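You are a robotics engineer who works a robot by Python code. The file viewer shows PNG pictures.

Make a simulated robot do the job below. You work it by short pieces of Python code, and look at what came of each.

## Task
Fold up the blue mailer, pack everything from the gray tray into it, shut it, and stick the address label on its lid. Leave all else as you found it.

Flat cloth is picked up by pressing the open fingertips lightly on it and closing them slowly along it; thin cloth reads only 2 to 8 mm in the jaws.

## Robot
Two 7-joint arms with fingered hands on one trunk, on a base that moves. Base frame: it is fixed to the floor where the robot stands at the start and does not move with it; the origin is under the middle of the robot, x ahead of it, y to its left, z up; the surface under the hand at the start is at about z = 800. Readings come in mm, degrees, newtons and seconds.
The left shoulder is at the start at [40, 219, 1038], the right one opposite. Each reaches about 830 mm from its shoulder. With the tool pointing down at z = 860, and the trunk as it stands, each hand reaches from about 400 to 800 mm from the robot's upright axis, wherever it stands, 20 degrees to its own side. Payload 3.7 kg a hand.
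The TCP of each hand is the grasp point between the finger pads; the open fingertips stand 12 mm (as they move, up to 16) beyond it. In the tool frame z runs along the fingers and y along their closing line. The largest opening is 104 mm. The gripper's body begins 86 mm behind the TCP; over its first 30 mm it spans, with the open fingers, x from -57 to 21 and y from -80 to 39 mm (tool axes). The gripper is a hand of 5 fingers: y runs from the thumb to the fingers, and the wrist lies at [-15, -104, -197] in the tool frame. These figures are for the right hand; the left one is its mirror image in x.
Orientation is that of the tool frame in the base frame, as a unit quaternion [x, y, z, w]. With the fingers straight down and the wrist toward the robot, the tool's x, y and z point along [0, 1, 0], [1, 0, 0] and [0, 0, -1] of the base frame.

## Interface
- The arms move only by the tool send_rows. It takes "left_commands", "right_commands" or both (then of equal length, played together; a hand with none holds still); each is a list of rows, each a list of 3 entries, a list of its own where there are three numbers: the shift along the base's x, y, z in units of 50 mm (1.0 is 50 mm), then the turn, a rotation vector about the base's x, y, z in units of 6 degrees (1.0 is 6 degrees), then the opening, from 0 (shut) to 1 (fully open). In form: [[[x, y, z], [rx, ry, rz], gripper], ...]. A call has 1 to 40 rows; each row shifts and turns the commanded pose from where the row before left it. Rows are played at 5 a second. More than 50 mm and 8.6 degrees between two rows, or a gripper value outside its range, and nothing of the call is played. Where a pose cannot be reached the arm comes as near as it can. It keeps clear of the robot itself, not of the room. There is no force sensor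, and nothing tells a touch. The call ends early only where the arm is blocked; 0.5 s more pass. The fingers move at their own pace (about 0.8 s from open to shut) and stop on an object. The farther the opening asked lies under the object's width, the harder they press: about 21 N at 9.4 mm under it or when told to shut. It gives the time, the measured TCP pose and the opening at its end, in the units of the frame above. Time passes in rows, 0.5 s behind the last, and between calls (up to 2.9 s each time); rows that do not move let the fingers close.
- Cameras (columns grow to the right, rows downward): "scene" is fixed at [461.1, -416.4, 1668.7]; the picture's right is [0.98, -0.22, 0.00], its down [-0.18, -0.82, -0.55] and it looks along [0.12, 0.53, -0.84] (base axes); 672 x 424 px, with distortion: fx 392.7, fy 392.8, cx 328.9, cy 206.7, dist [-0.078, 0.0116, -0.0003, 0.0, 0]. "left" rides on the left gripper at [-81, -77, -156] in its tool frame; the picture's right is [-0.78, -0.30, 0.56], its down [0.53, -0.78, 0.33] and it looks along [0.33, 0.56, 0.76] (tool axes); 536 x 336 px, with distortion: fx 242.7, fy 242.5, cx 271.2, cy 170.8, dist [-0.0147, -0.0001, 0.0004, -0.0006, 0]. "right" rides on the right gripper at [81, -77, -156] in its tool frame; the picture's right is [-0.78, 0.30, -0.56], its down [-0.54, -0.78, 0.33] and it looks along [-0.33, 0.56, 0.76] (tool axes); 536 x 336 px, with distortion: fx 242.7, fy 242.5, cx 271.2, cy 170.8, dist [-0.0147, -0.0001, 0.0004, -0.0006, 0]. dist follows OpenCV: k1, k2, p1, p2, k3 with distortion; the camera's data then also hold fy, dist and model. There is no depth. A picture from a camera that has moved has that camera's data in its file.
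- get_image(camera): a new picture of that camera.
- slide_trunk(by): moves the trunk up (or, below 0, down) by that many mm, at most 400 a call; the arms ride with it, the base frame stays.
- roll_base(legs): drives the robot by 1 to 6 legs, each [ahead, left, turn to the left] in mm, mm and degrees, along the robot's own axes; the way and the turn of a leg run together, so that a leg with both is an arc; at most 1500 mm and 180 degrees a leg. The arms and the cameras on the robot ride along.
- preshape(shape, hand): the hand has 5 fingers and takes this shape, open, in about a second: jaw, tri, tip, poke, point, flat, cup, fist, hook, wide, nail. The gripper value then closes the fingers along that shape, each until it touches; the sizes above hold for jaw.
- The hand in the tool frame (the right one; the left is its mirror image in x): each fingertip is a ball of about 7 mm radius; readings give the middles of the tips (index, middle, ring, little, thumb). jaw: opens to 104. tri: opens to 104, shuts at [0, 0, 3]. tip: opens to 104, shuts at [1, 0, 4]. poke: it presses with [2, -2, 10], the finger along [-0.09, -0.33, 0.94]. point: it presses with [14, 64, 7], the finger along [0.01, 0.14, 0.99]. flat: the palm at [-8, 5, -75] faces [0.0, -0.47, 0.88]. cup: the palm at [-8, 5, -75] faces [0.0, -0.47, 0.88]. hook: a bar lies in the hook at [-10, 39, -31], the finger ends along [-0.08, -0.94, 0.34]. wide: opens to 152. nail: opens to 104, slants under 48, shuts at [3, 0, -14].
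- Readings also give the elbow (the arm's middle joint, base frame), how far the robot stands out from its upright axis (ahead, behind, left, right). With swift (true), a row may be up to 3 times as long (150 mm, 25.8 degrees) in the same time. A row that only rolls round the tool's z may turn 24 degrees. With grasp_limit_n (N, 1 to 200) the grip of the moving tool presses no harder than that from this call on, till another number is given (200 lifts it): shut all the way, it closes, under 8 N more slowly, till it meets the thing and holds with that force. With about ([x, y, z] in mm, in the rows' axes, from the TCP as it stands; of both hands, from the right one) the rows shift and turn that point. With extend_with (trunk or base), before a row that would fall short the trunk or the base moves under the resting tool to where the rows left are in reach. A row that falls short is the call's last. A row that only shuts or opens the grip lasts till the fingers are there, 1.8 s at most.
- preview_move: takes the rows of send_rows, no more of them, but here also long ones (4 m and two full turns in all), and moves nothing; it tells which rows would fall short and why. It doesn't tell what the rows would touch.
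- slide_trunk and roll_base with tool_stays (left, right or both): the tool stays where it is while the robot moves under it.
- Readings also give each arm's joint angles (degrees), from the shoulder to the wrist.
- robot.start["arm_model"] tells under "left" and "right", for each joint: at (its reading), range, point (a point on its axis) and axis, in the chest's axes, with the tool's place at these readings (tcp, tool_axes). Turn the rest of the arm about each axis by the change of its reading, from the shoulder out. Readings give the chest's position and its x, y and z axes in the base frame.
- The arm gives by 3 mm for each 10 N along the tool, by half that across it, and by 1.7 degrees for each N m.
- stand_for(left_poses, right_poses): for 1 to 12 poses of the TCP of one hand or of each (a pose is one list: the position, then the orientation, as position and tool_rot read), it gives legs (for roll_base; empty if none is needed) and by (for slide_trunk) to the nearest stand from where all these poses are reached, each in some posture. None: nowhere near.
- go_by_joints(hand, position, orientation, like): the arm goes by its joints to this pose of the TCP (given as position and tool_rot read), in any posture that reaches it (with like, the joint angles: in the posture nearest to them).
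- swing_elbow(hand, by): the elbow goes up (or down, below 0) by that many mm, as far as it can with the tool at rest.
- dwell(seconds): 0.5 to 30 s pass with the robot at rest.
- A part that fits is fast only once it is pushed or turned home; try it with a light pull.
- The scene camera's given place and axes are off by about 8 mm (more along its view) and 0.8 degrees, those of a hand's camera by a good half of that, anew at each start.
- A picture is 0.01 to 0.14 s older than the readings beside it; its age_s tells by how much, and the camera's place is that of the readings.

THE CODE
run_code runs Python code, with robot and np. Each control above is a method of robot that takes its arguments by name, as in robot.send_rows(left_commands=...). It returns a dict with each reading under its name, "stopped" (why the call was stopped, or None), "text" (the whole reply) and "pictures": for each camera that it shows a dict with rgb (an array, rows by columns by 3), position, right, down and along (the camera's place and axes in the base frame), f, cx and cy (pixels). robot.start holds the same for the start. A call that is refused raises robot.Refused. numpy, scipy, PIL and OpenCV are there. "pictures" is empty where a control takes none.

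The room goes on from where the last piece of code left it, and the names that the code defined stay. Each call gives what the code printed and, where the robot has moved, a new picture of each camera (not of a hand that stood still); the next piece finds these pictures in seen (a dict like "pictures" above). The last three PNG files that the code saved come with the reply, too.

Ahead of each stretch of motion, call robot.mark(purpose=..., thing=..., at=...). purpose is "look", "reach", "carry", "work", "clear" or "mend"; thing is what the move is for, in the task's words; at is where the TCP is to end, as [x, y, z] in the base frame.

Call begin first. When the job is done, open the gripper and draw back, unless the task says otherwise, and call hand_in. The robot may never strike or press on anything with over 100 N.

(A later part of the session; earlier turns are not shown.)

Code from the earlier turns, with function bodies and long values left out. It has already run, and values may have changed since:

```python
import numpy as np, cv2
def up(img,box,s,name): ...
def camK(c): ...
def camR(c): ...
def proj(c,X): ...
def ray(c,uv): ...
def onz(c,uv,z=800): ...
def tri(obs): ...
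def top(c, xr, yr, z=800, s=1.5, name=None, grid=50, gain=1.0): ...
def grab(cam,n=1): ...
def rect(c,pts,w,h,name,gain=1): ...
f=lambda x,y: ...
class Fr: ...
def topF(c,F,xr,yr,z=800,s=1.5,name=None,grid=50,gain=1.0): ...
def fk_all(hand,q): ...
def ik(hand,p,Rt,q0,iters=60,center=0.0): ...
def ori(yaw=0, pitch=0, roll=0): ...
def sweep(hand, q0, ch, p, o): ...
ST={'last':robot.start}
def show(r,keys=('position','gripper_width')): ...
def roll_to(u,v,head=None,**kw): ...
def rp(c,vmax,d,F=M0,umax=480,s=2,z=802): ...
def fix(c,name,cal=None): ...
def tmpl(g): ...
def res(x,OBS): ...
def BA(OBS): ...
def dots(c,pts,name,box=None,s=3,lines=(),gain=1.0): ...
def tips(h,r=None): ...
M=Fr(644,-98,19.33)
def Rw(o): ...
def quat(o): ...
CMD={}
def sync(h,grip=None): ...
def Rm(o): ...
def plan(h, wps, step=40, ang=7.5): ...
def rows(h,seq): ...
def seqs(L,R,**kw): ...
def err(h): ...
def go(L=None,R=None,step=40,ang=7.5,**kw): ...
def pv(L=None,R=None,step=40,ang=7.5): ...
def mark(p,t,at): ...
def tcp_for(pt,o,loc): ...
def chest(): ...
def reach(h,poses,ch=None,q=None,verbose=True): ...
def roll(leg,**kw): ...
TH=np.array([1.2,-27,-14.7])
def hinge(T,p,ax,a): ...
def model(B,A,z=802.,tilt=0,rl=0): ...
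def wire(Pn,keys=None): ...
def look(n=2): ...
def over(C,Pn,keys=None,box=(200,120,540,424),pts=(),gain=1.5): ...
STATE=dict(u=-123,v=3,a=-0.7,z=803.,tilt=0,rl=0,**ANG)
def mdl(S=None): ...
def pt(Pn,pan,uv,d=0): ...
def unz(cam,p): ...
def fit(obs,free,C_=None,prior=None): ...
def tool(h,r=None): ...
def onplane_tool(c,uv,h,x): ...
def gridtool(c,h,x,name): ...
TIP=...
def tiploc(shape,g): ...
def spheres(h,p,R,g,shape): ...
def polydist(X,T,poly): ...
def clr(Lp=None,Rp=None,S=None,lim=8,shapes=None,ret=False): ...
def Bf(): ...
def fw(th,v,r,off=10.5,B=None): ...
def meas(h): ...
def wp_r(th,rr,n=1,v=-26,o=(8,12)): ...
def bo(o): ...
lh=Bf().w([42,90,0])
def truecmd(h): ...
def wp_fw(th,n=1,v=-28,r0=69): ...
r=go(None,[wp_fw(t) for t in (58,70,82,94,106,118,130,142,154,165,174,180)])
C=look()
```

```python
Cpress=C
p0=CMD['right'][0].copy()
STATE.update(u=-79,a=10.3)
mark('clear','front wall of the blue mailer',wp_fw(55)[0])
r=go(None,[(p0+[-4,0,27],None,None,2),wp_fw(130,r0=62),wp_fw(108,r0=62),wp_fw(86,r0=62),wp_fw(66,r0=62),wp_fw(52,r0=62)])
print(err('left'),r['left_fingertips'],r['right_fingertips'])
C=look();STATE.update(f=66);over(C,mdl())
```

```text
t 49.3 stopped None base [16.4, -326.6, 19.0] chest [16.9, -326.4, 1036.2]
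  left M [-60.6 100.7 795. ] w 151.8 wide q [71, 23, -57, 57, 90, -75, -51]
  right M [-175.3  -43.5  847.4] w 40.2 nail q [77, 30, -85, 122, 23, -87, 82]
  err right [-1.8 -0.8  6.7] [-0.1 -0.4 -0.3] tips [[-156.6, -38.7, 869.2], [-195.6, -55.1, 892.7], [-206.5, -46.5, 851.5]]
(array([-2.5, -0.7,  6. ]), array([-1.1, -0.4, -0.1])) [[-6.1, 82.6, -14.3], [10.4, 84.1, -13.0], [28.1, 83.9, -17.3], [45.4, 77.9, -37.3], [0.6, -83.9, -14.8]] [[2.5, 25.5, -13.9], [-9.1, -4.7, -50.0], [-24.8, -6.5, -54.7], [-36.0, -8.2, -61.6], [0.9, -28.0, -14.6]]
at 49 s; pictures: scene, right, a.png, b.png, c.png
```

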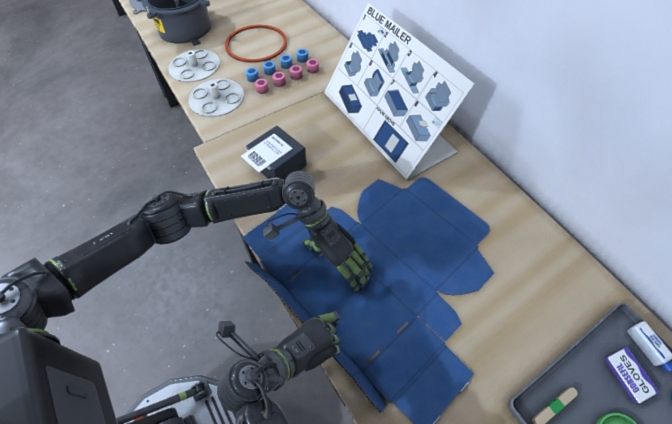

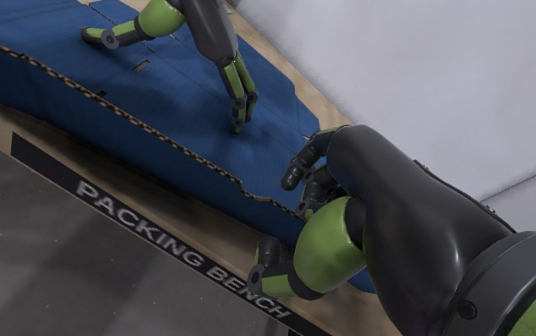

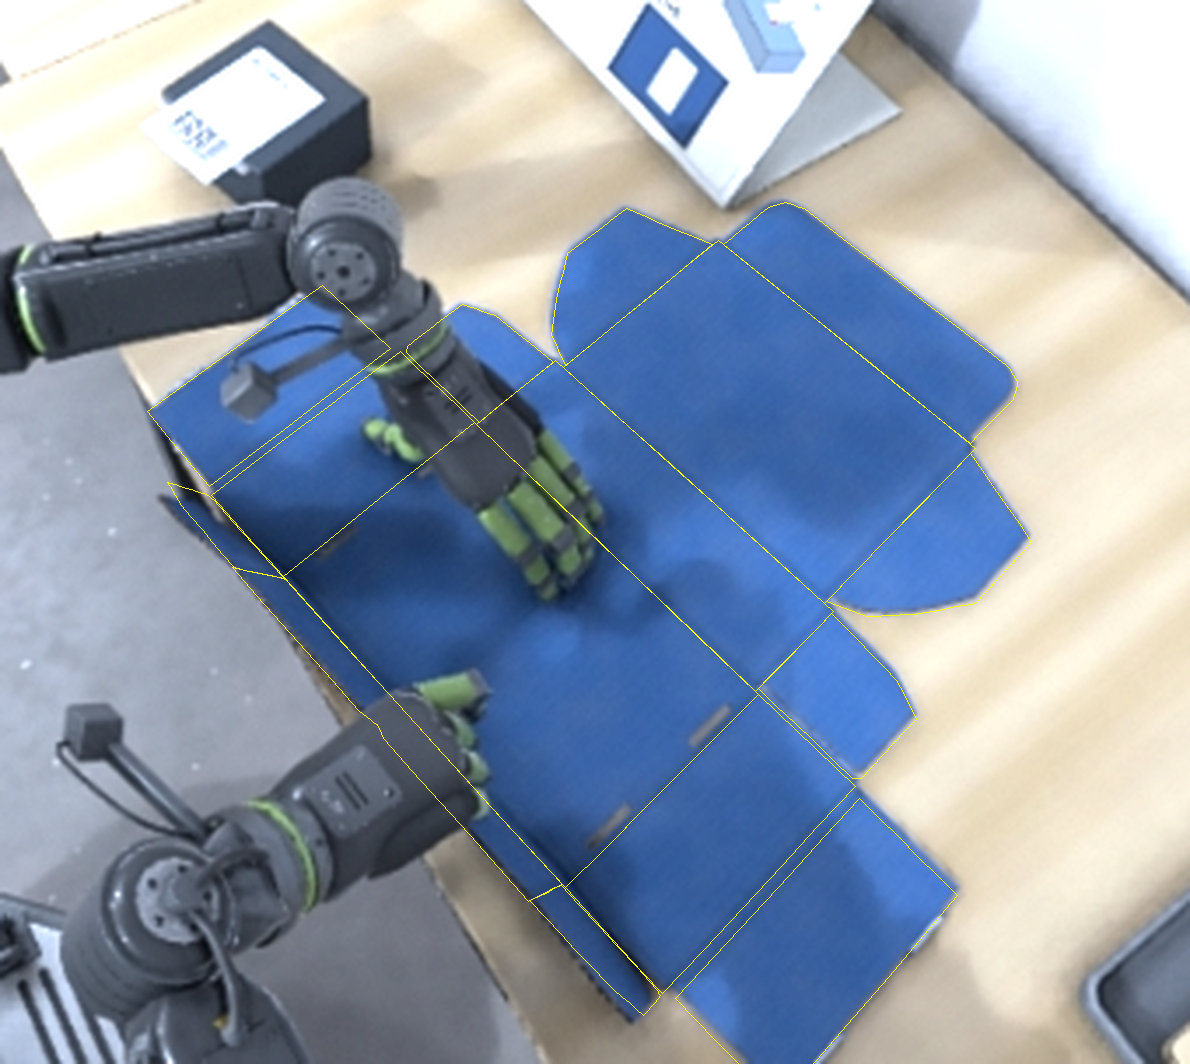

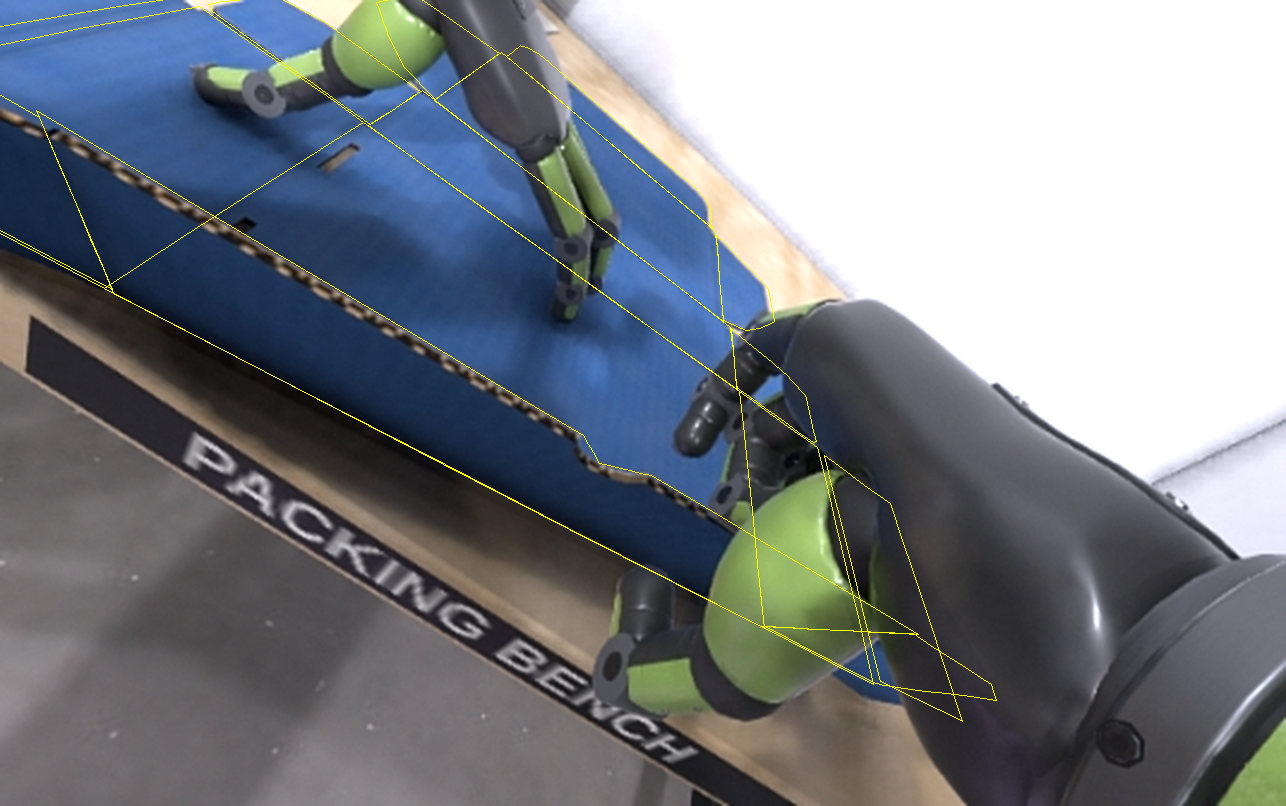

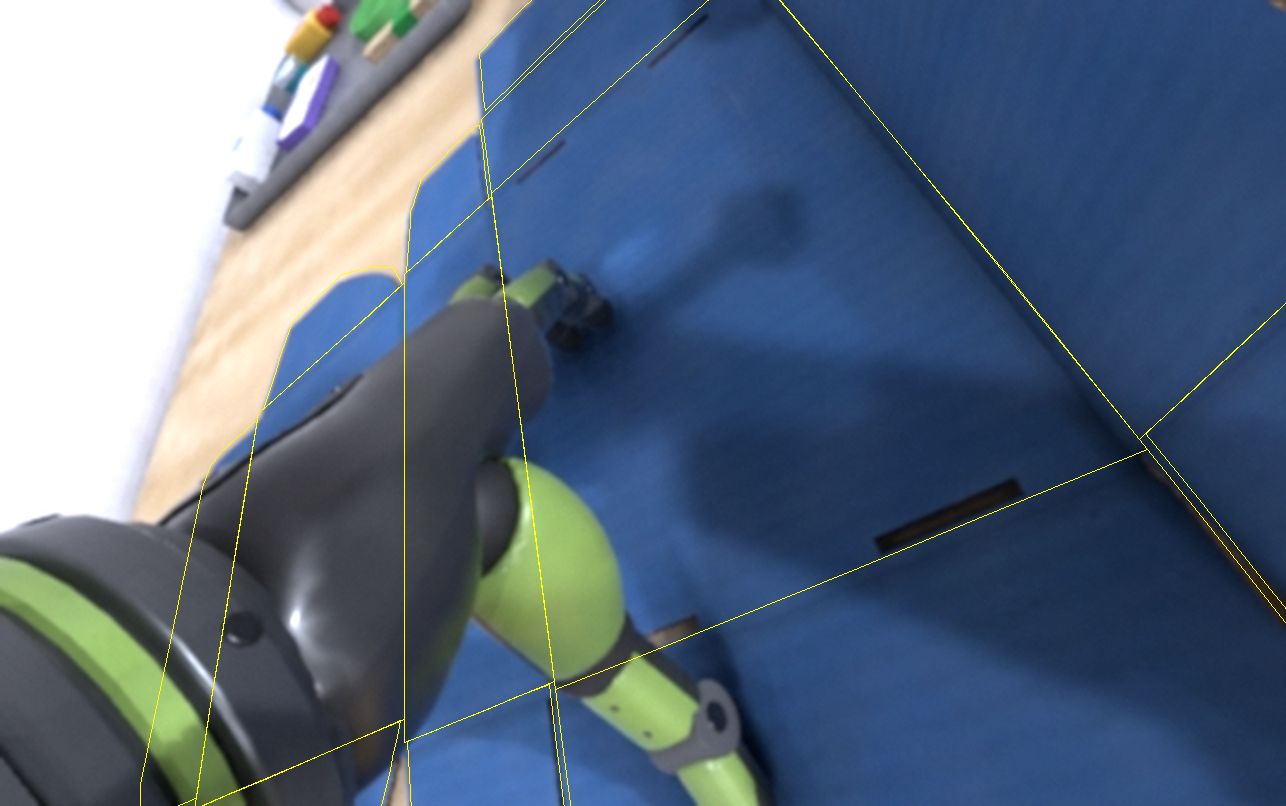

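```python
p0=CMD['right'][0].copy()
mark('clear','front wall of the blue mailer',p0+[-12,0,45])
r=go(None,[(p0+[-4,0,18],None,None,1),(p0+[-12,0,45],None,None,2)])
print(err('left'),r['left_fingertips'],r['right_fingertips'])
C=look();STATE.update(f=72);over(C,mdl())
```

```text
t 50.4 stopped None base [16.5, -326.5, 19.0] chest [16.9, -325.4, 1038.3]
  left M [-60.5  99.7 794.6] w 152.0 wide q [71, 23, -57, 57, 90, -75, -50]
  right M [-186.1  -43.1  885.4] w 40.2 nail q [81, 30, -81, 125, 30, -92, 82]
  err right [-0.5 -0.4 -0.3] [-0.   0.2 -0.1] tips [[-167.1, -38.2, 907.0], [-204.7, -55.1, 929.2], [-217.2, -46.2, 889.8]]
(array([-2.4, -1.7,  5.6]), array([-0.9, -0.3,  0. ])) [[-6.1, 82.6, -14.3], [11.3, 84.1, -14.6], [28.1, 83.9, -17.3], [45.4, 77.9, -37.3], [0.6, -83.9, -14.8]] [[2.5, 25.5, -13.9], [-9.5, -4.2, -47.9], [-24.8, -6.5, -54.7], [-36.0, -8.2, -61.6], [0.9, -28.0, -14.6]]
at 50 s; pictures: scene, right, a.png, b.png, c.png
```

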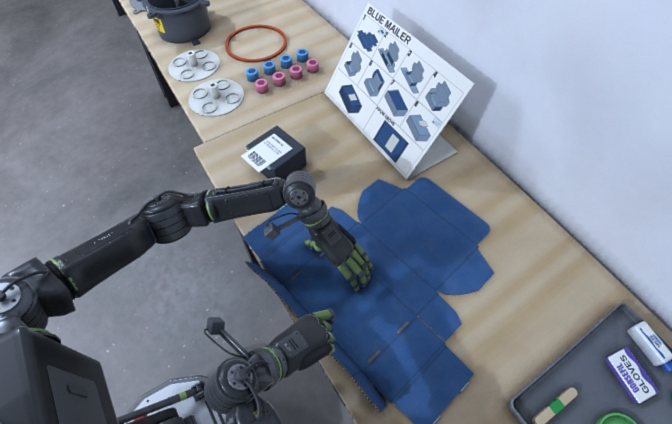

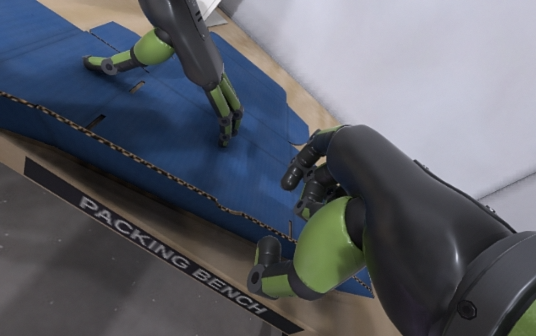

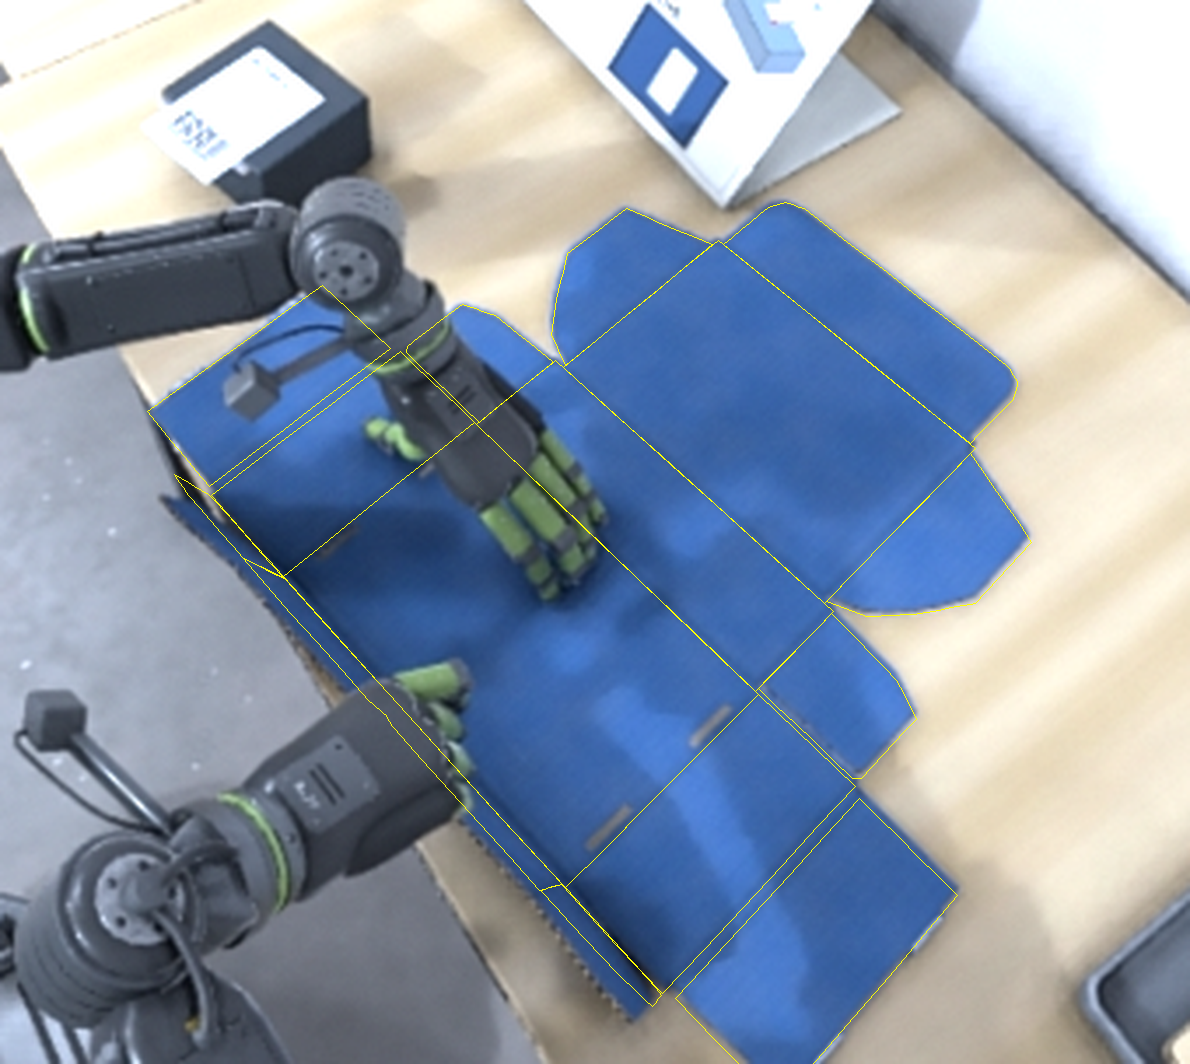

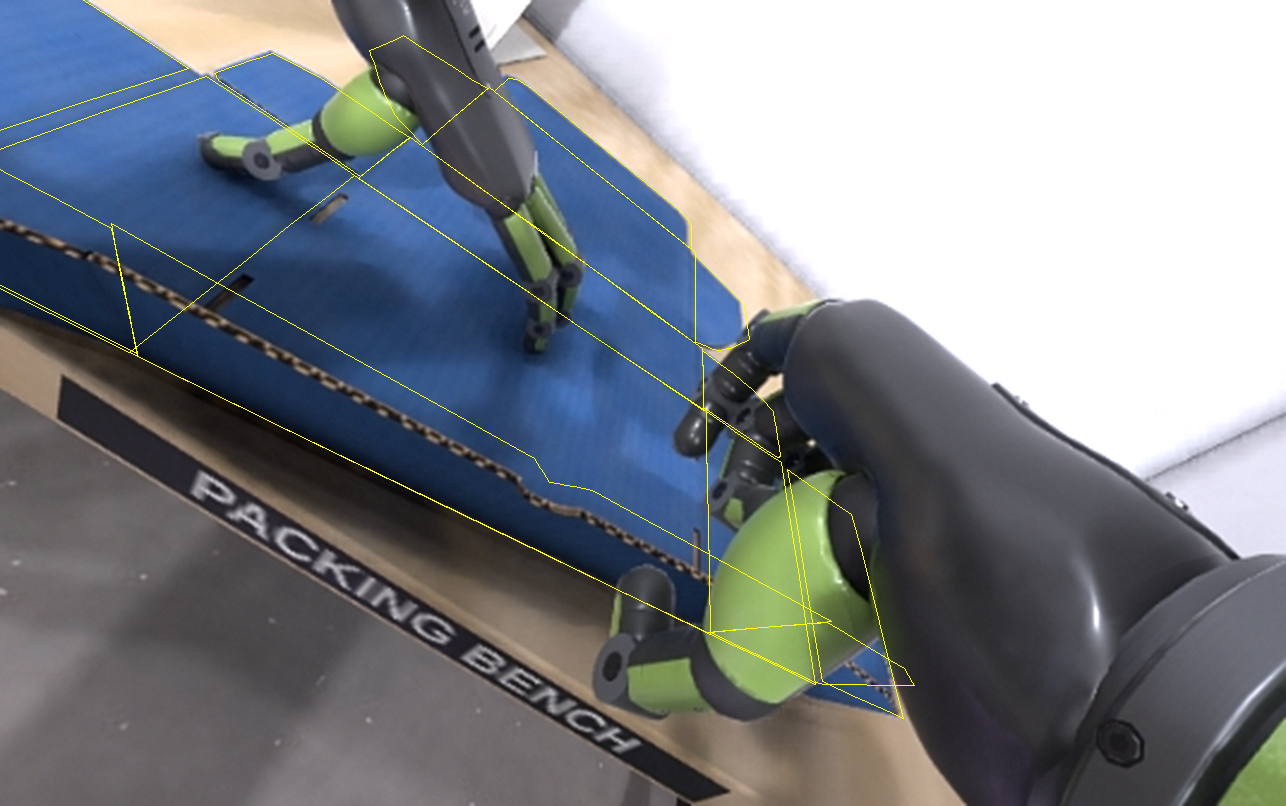

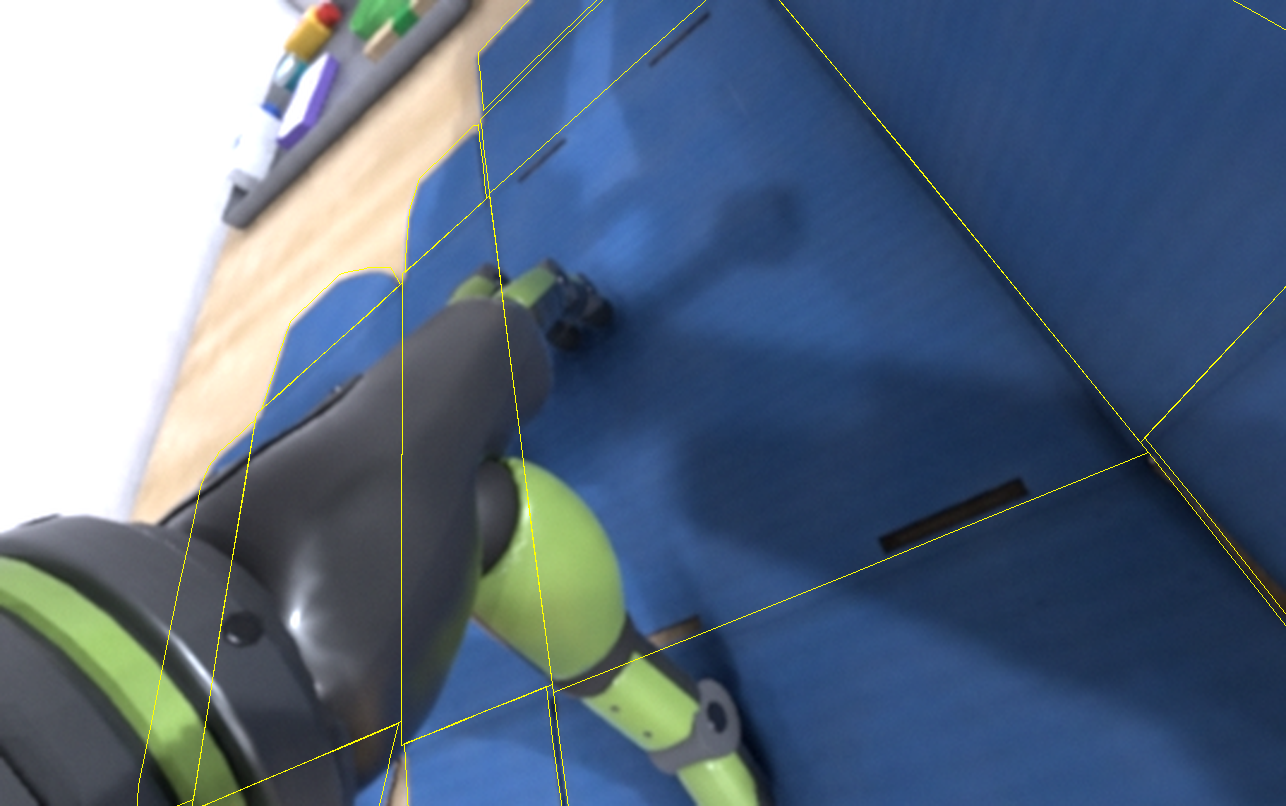

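```python
STATE.update(f=64,eFL=-10,eFR=-4)
lh=Bf().w([-48,195,0])
mark('reach','base of the blue mailer, to tip it at the table edge',lh+[0,0,790])
Lw=[(CMD['left'][0]+[0,0,24],None,None,1),(lh+[0,0,815],bo((-90,0)),None,9)]
Rw_=[(CMD['right'][0]+[0,-30,20],None,None,1),((-150,-350,900),(70,15),1.0,9)]
pv(Lw,Rw_)
for s in plan('left',Lw)[1::2]: clr(s,None)
```

```text
10 every row is in reach
left fingertips at the last pose, as now bent (base frame): [[464.0, -48.0, 829.0], [480.0, -41.0, 829.0], [495.0, -33.0, 832.0], [508.0, -19.0, 853.0], [387.0, 99.0, 830.0]]
right fingertips at the last pose, as now bent (base frame): [[616.0, -457.0, 920.0], [626.0, -494.0, 944.0], [642.0, -500.0, 951.0], [653.0, -502.0, 958.0], [616.0, -509.0, 907.0]]
LR 122 indexP/index
LR 120 indexP/index
LR 121 middleP/index
LR 127 middleP/index
LR 139 middleP/index
at 50 s; pictures: scene
```

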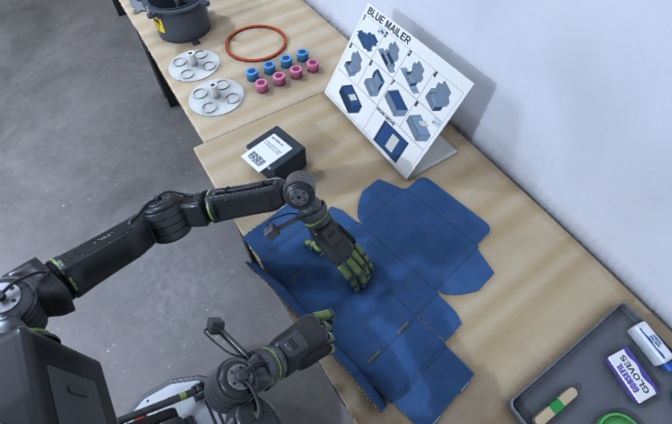

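```python
Rw_=[(CMD['right'][0]+[0,-30,20],None,None,1),((-150,-350,870),(82,15),1.0,10)]
r=go(Lw,Rw_)
r=robot.preshape(shape='flat',hand='right');show(r);print(r['right_fingertips'])
r=roll([110,0,0],tool_stays='left')
print(truecmd('left')-CMD['left'][0],truecmd('right')-CMD['right'][0])
C=look(2);gridtool(C['left'],'right',6,'a.png')
```

```text
t 53.8 stopped None base [16.5, -326.5, 19.0] chest [18.4, -325.9, 1036.6]
  left M [-161.3  188.9  815.9] w 151.7 wide q [62, 47, -51, 88, 96, -80, -46]
  right M [-151.1 -349.8  868.1] w 97.9 nail q [78, 59, -70, 62, 131, -86, -80]
  err left [-0.2 -0.1  0.9] [-0.2  0.   0.3] tips [[-152.1, 106.7, 830.5], [-136.1, 109.4, 829.5], [-176.1, 271.6, 830.4]]
  err right [-1.1  0.2 -1.9] [-0.2 -0.3 -0.3] tips [[-142.8, -295.9, 879.5], [-144.3, -367.3, 913.4], [-159.9, -405.3, 851.0]]
t 54.7 stopped None base [16.5, -326.5, 19.0] chest [18.5, -325.8, 1036.6]
  left M [-161.2  188.9  815.9] w 151.7 wide q [62, 47, -51, 88, 96, -80, -46]
  right M [-151.  -349.9  868. ] w 95.8 flat q [78, 59, -70, 62, 131, -86, -80]
[[12.8, 93.1, -21.9], [-11.7, 99.7, -13.1], [-32.0, 88.9, -15.1], [-56.2, 68.2, -29.0], [46.8, 51.2, -44.2]]
t 57.4 stopped None base [119.1, -289.8, 19.2] chest [120.4, -289.9, 1037.7]
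  left M [-163.1  189.6  814.6] w 151.7 wide q [52, 63, -48, 116, 99, -72, -35]
  right M [ -41.2 -350.1  867.8] w 95.8 flat q [78, 59, -70, 62, 131, -86, -80]
robot M [-558.8   -7.2    0. ] -0.1 (array([-2. ,  0.6, -0.4]), array([-0.2,  0. ,  0.4])) (array([-1.4, -2.6, -2.2]), array([-0.1, -0.2, -0.4]))
[-2.65078656  1.07462879  0.8       ] [-1.94442935 -2.13530264 -1.10577674]
at 57 s; pictures: scene, right, left, a.png
```

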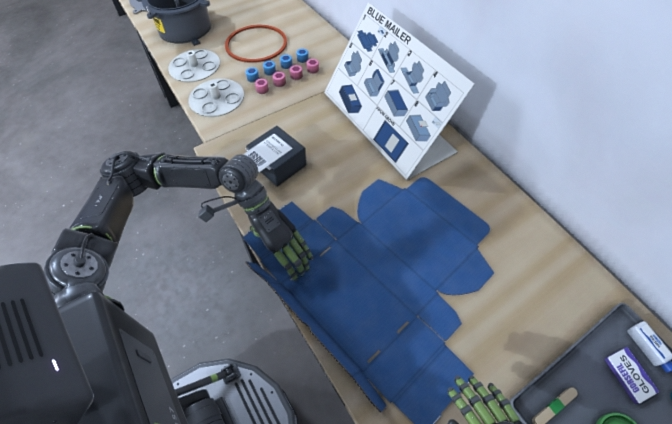

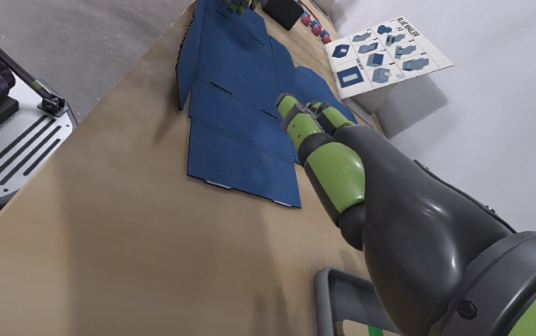

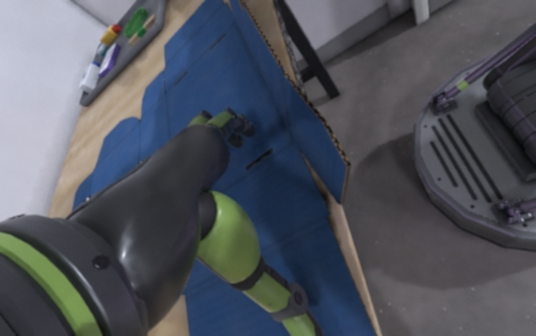

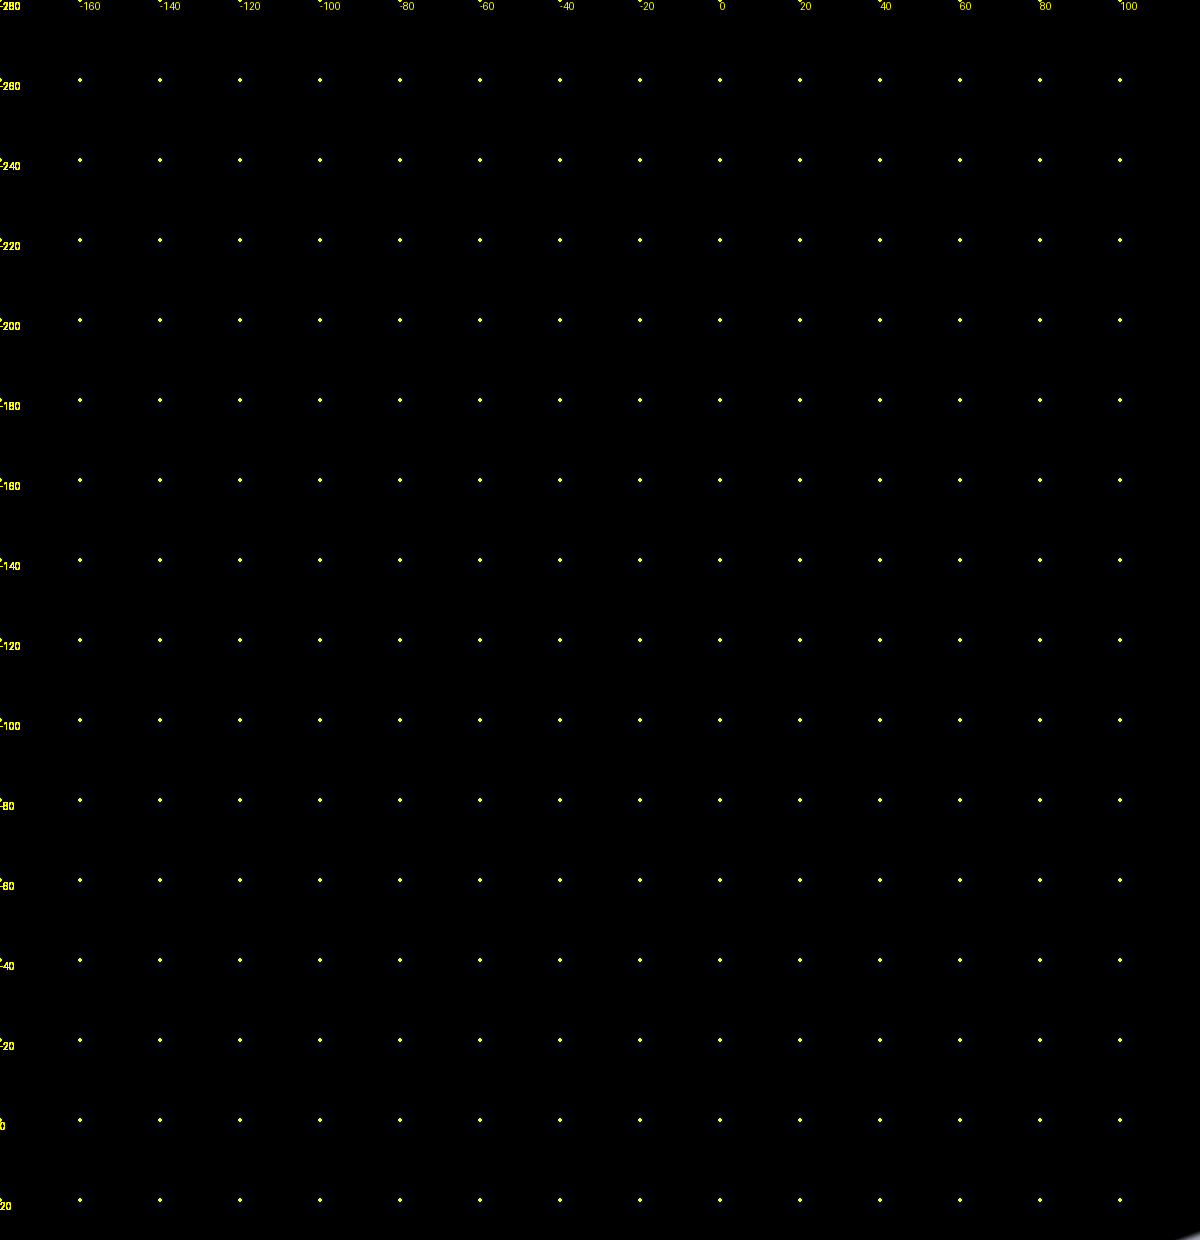

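```python
def resync(h): CMD[h][0]=truecmd(h)
resync('left');resync('right')
TIP['flat']={1:[[12.8,93.1,-21.9],[-11.7,99.7,-13.1],[-32,88.9,-15.1],[-56.2,68.2,-29],[46.8,51.2,-44.2]],0:[[12.8,93.1,-21.9],[-11.7,99.7,-13.1],[-32,88.9,-15.1],[-56.2,68.2,-29],[46.8,51.2,-44.2]]}
B0=Bf();B1=Fr(-148,-20,0)
def lerpF(a,b,s): return Fr(a.o[0]+(b.o[0]-a.o[0])*s,a.o[1]+(b.o[1]-a.o[1])*s,a.a+(b.a-a.a)*s)
LH=np.array([-48,195,0.])
def hold(F,z,n=1): return (F.w(LH)+[0,0,z],(F.a-90,0),None,n)
mark('carry','blue mailer blank, square and to the table edge',hold(B1,792)[0])
r=go([hold(B0,800),hold(B0,791,2)]+[hold(lerpF(B0,B1,s),791.5) for s in (.08,.22,.4,.6,.78,.92,1)],None)
print(r['left_fingertips'])
C=look();STATE.update(u=-148,v=-20,a=0);over(C,mdl())
```

```text
t 59.8 stopped None base [118.9, -289.9, 19.2] chest [120.0, -290.0, 1038.7]
  left M [-195.1  174.   796. ] w 151.2 wide q [48, 62, -49, 119, 100, -72, -42]
  right M [ -42.2 -347.3  868.4] w 95.8 flat q [78, 58, -70, 62, 131, -86, -80]
  err left [ 0.9 -1.   4.5] [-0.8 -0.1  1. ] tips [[-198.4, 92.3, 811.3], [-183.7, 90.6, 810.4], [-197.9, 258.5, 810.1]]
[[-4.6, 81.8, -14.1], [10.0, 83.8, -13.2], [28.1, 83.9, -17.3], [45.4, 77.9, -37.3], [-1.4, -84.3, -15.3]]
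at 60 s; pictures: scene, left, a.png, b.png, c.png
```

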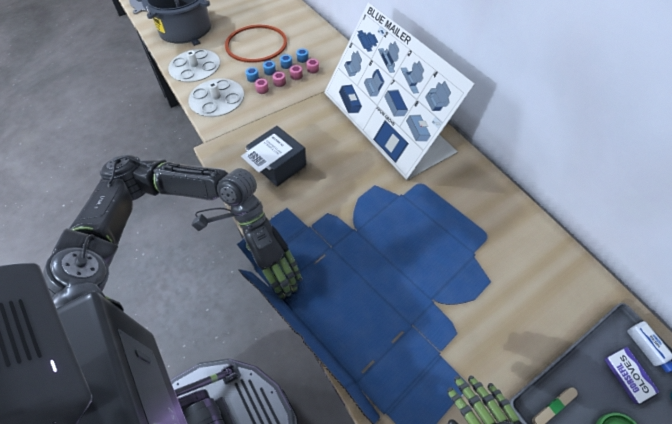

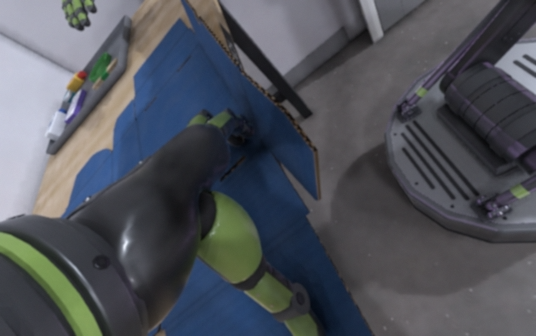

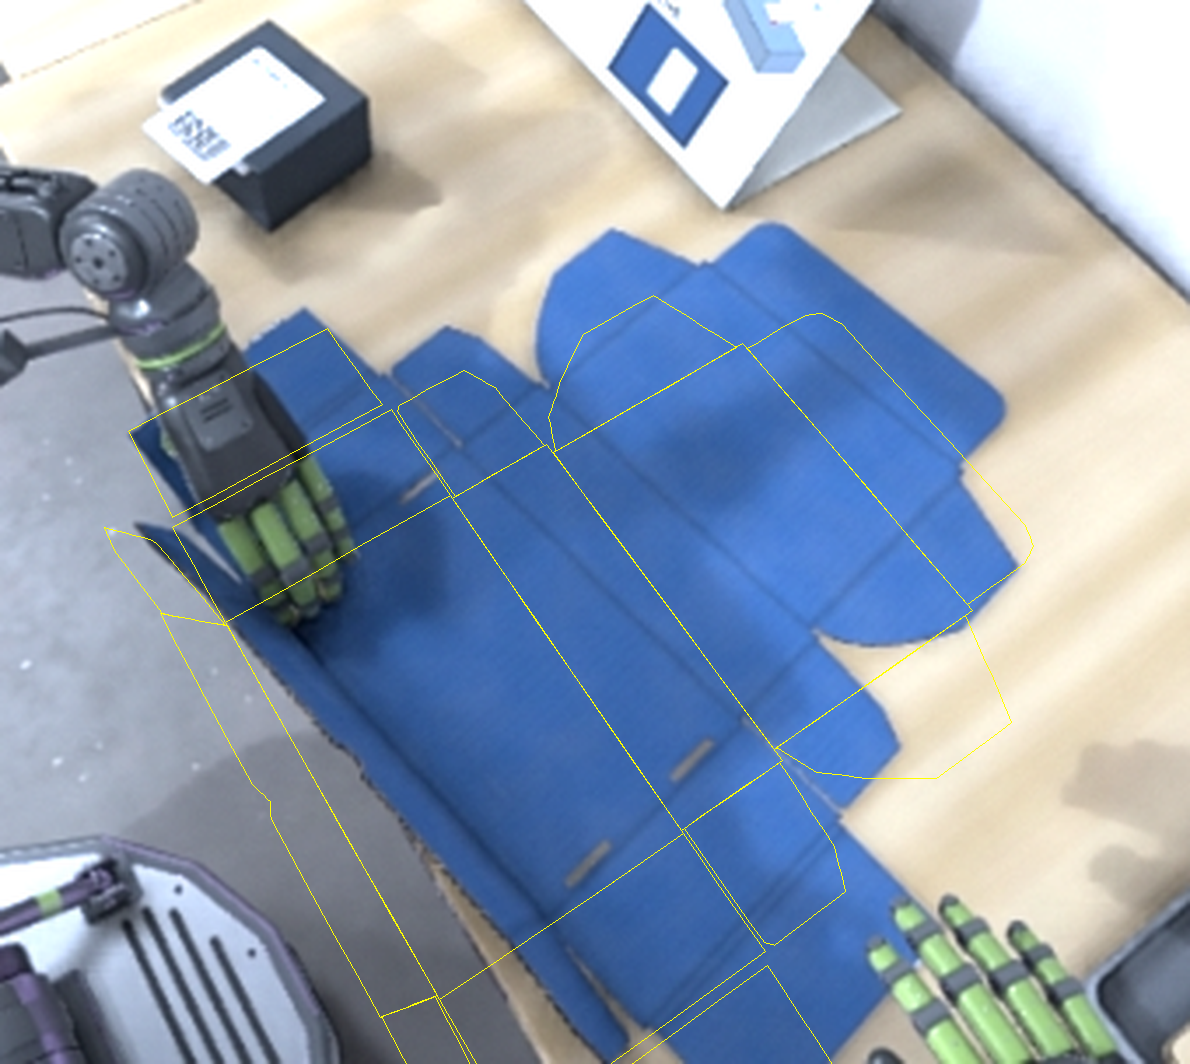

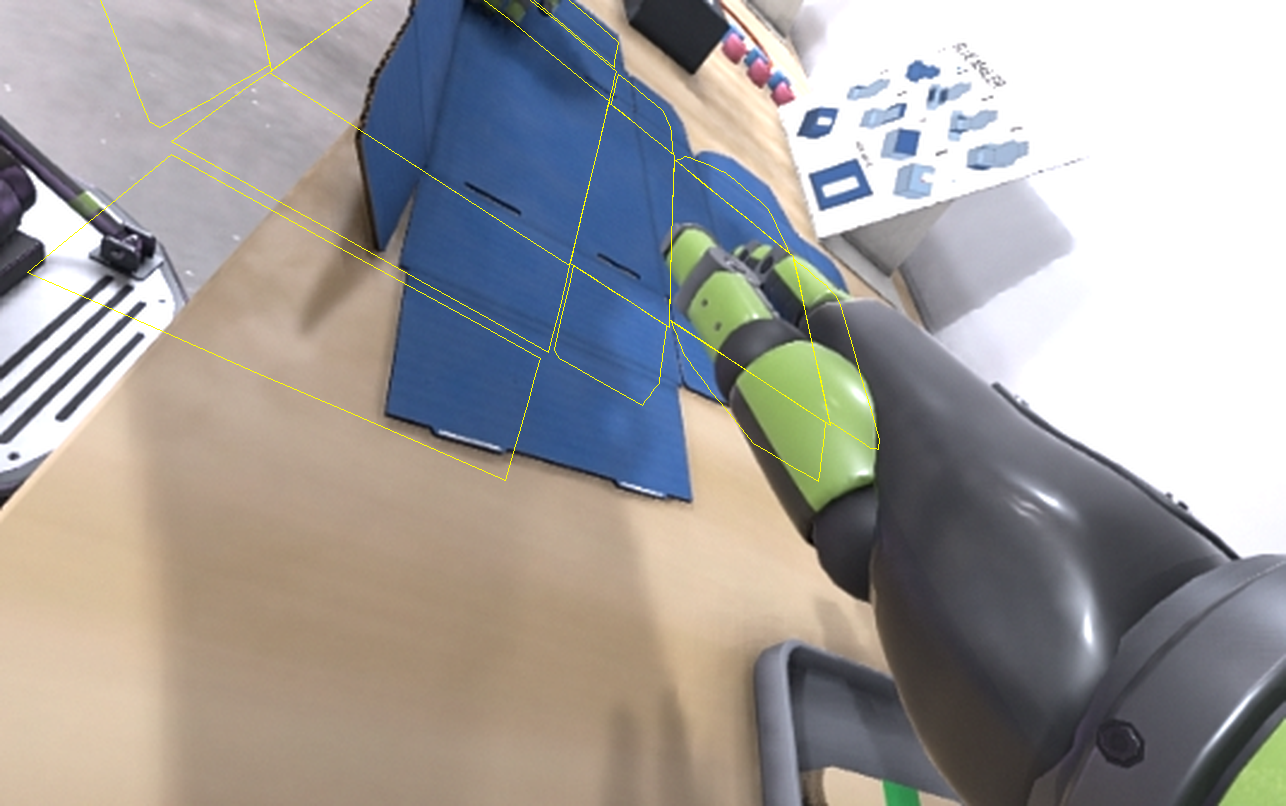

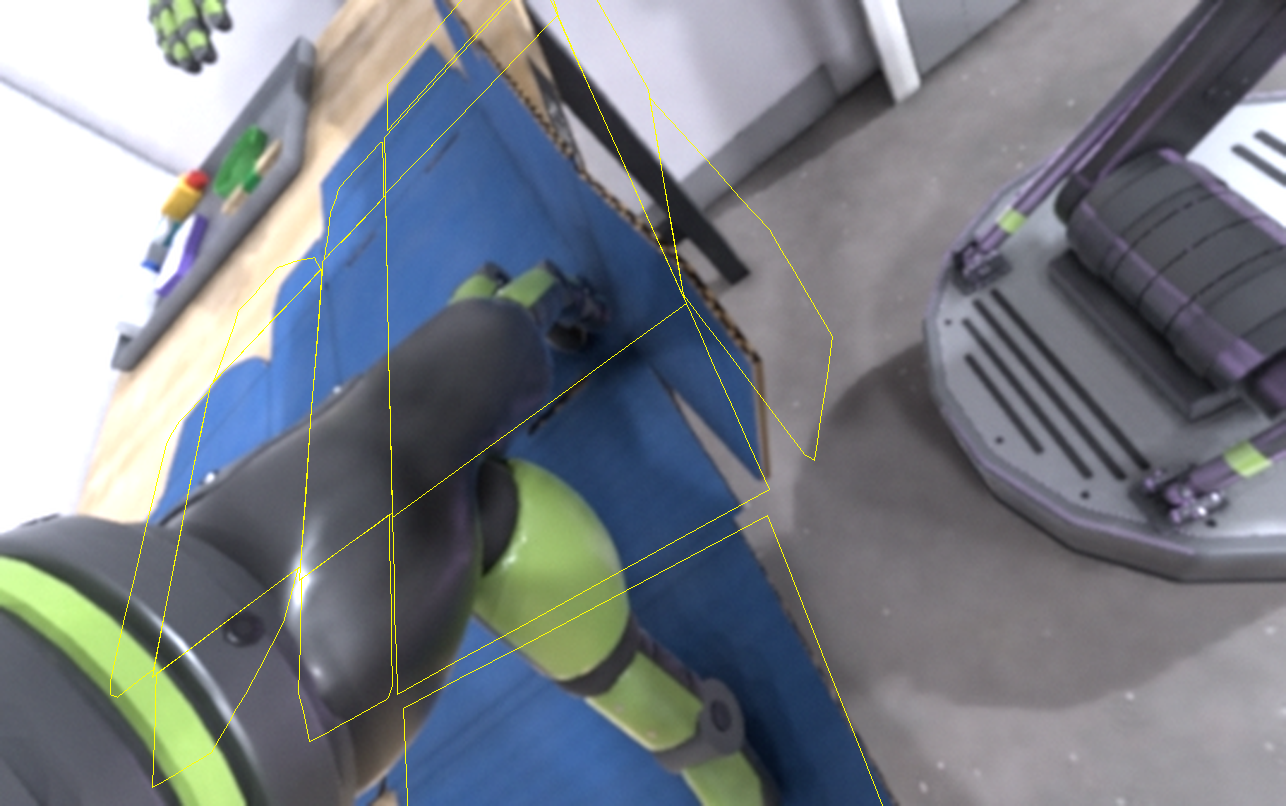

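```python
STATE.update(u=-105,v=5,a=11)
fit([('scene','dL',(300,189.6),(612,229)),('scene','dR',(300,-189.6),(1018,567)),('scene','eBR',(146,-210),(901,746)),('scene','eBL',(146,210),(447,326)),('scene','iL',(80,292.7),(305,308)),('scene','base',(45.3,-125.6),(692,760)),('scene','base',(-45.3,-125.6),(588,864)),
('right','iR',(-80,-292.7),(386,413)),('right','iR',(80,-292.7),(691,497)),('right','base',(-45.3,-125.6),(492,197))],['u','v','a'])
print(Bf().l(M.l(tips('left'))).round(1))
over(C,mdl())
```

```text
{'u': -97.9, 'v': -3.7, 'a': 10.7} res [0.8 1.  0.8 0.7 0.6 0.7 0.8 1.8 1.5 0.4]
[[-80.9 113.1 811.3]
 [-66.8 108.6 810.4]
 [-49.  105.5 814.6]
 [-30.9 108.8 834.5]
 [-49.6 276.2 810.1]]
at 60 s; pictures: a.png, b.png, c.png
```

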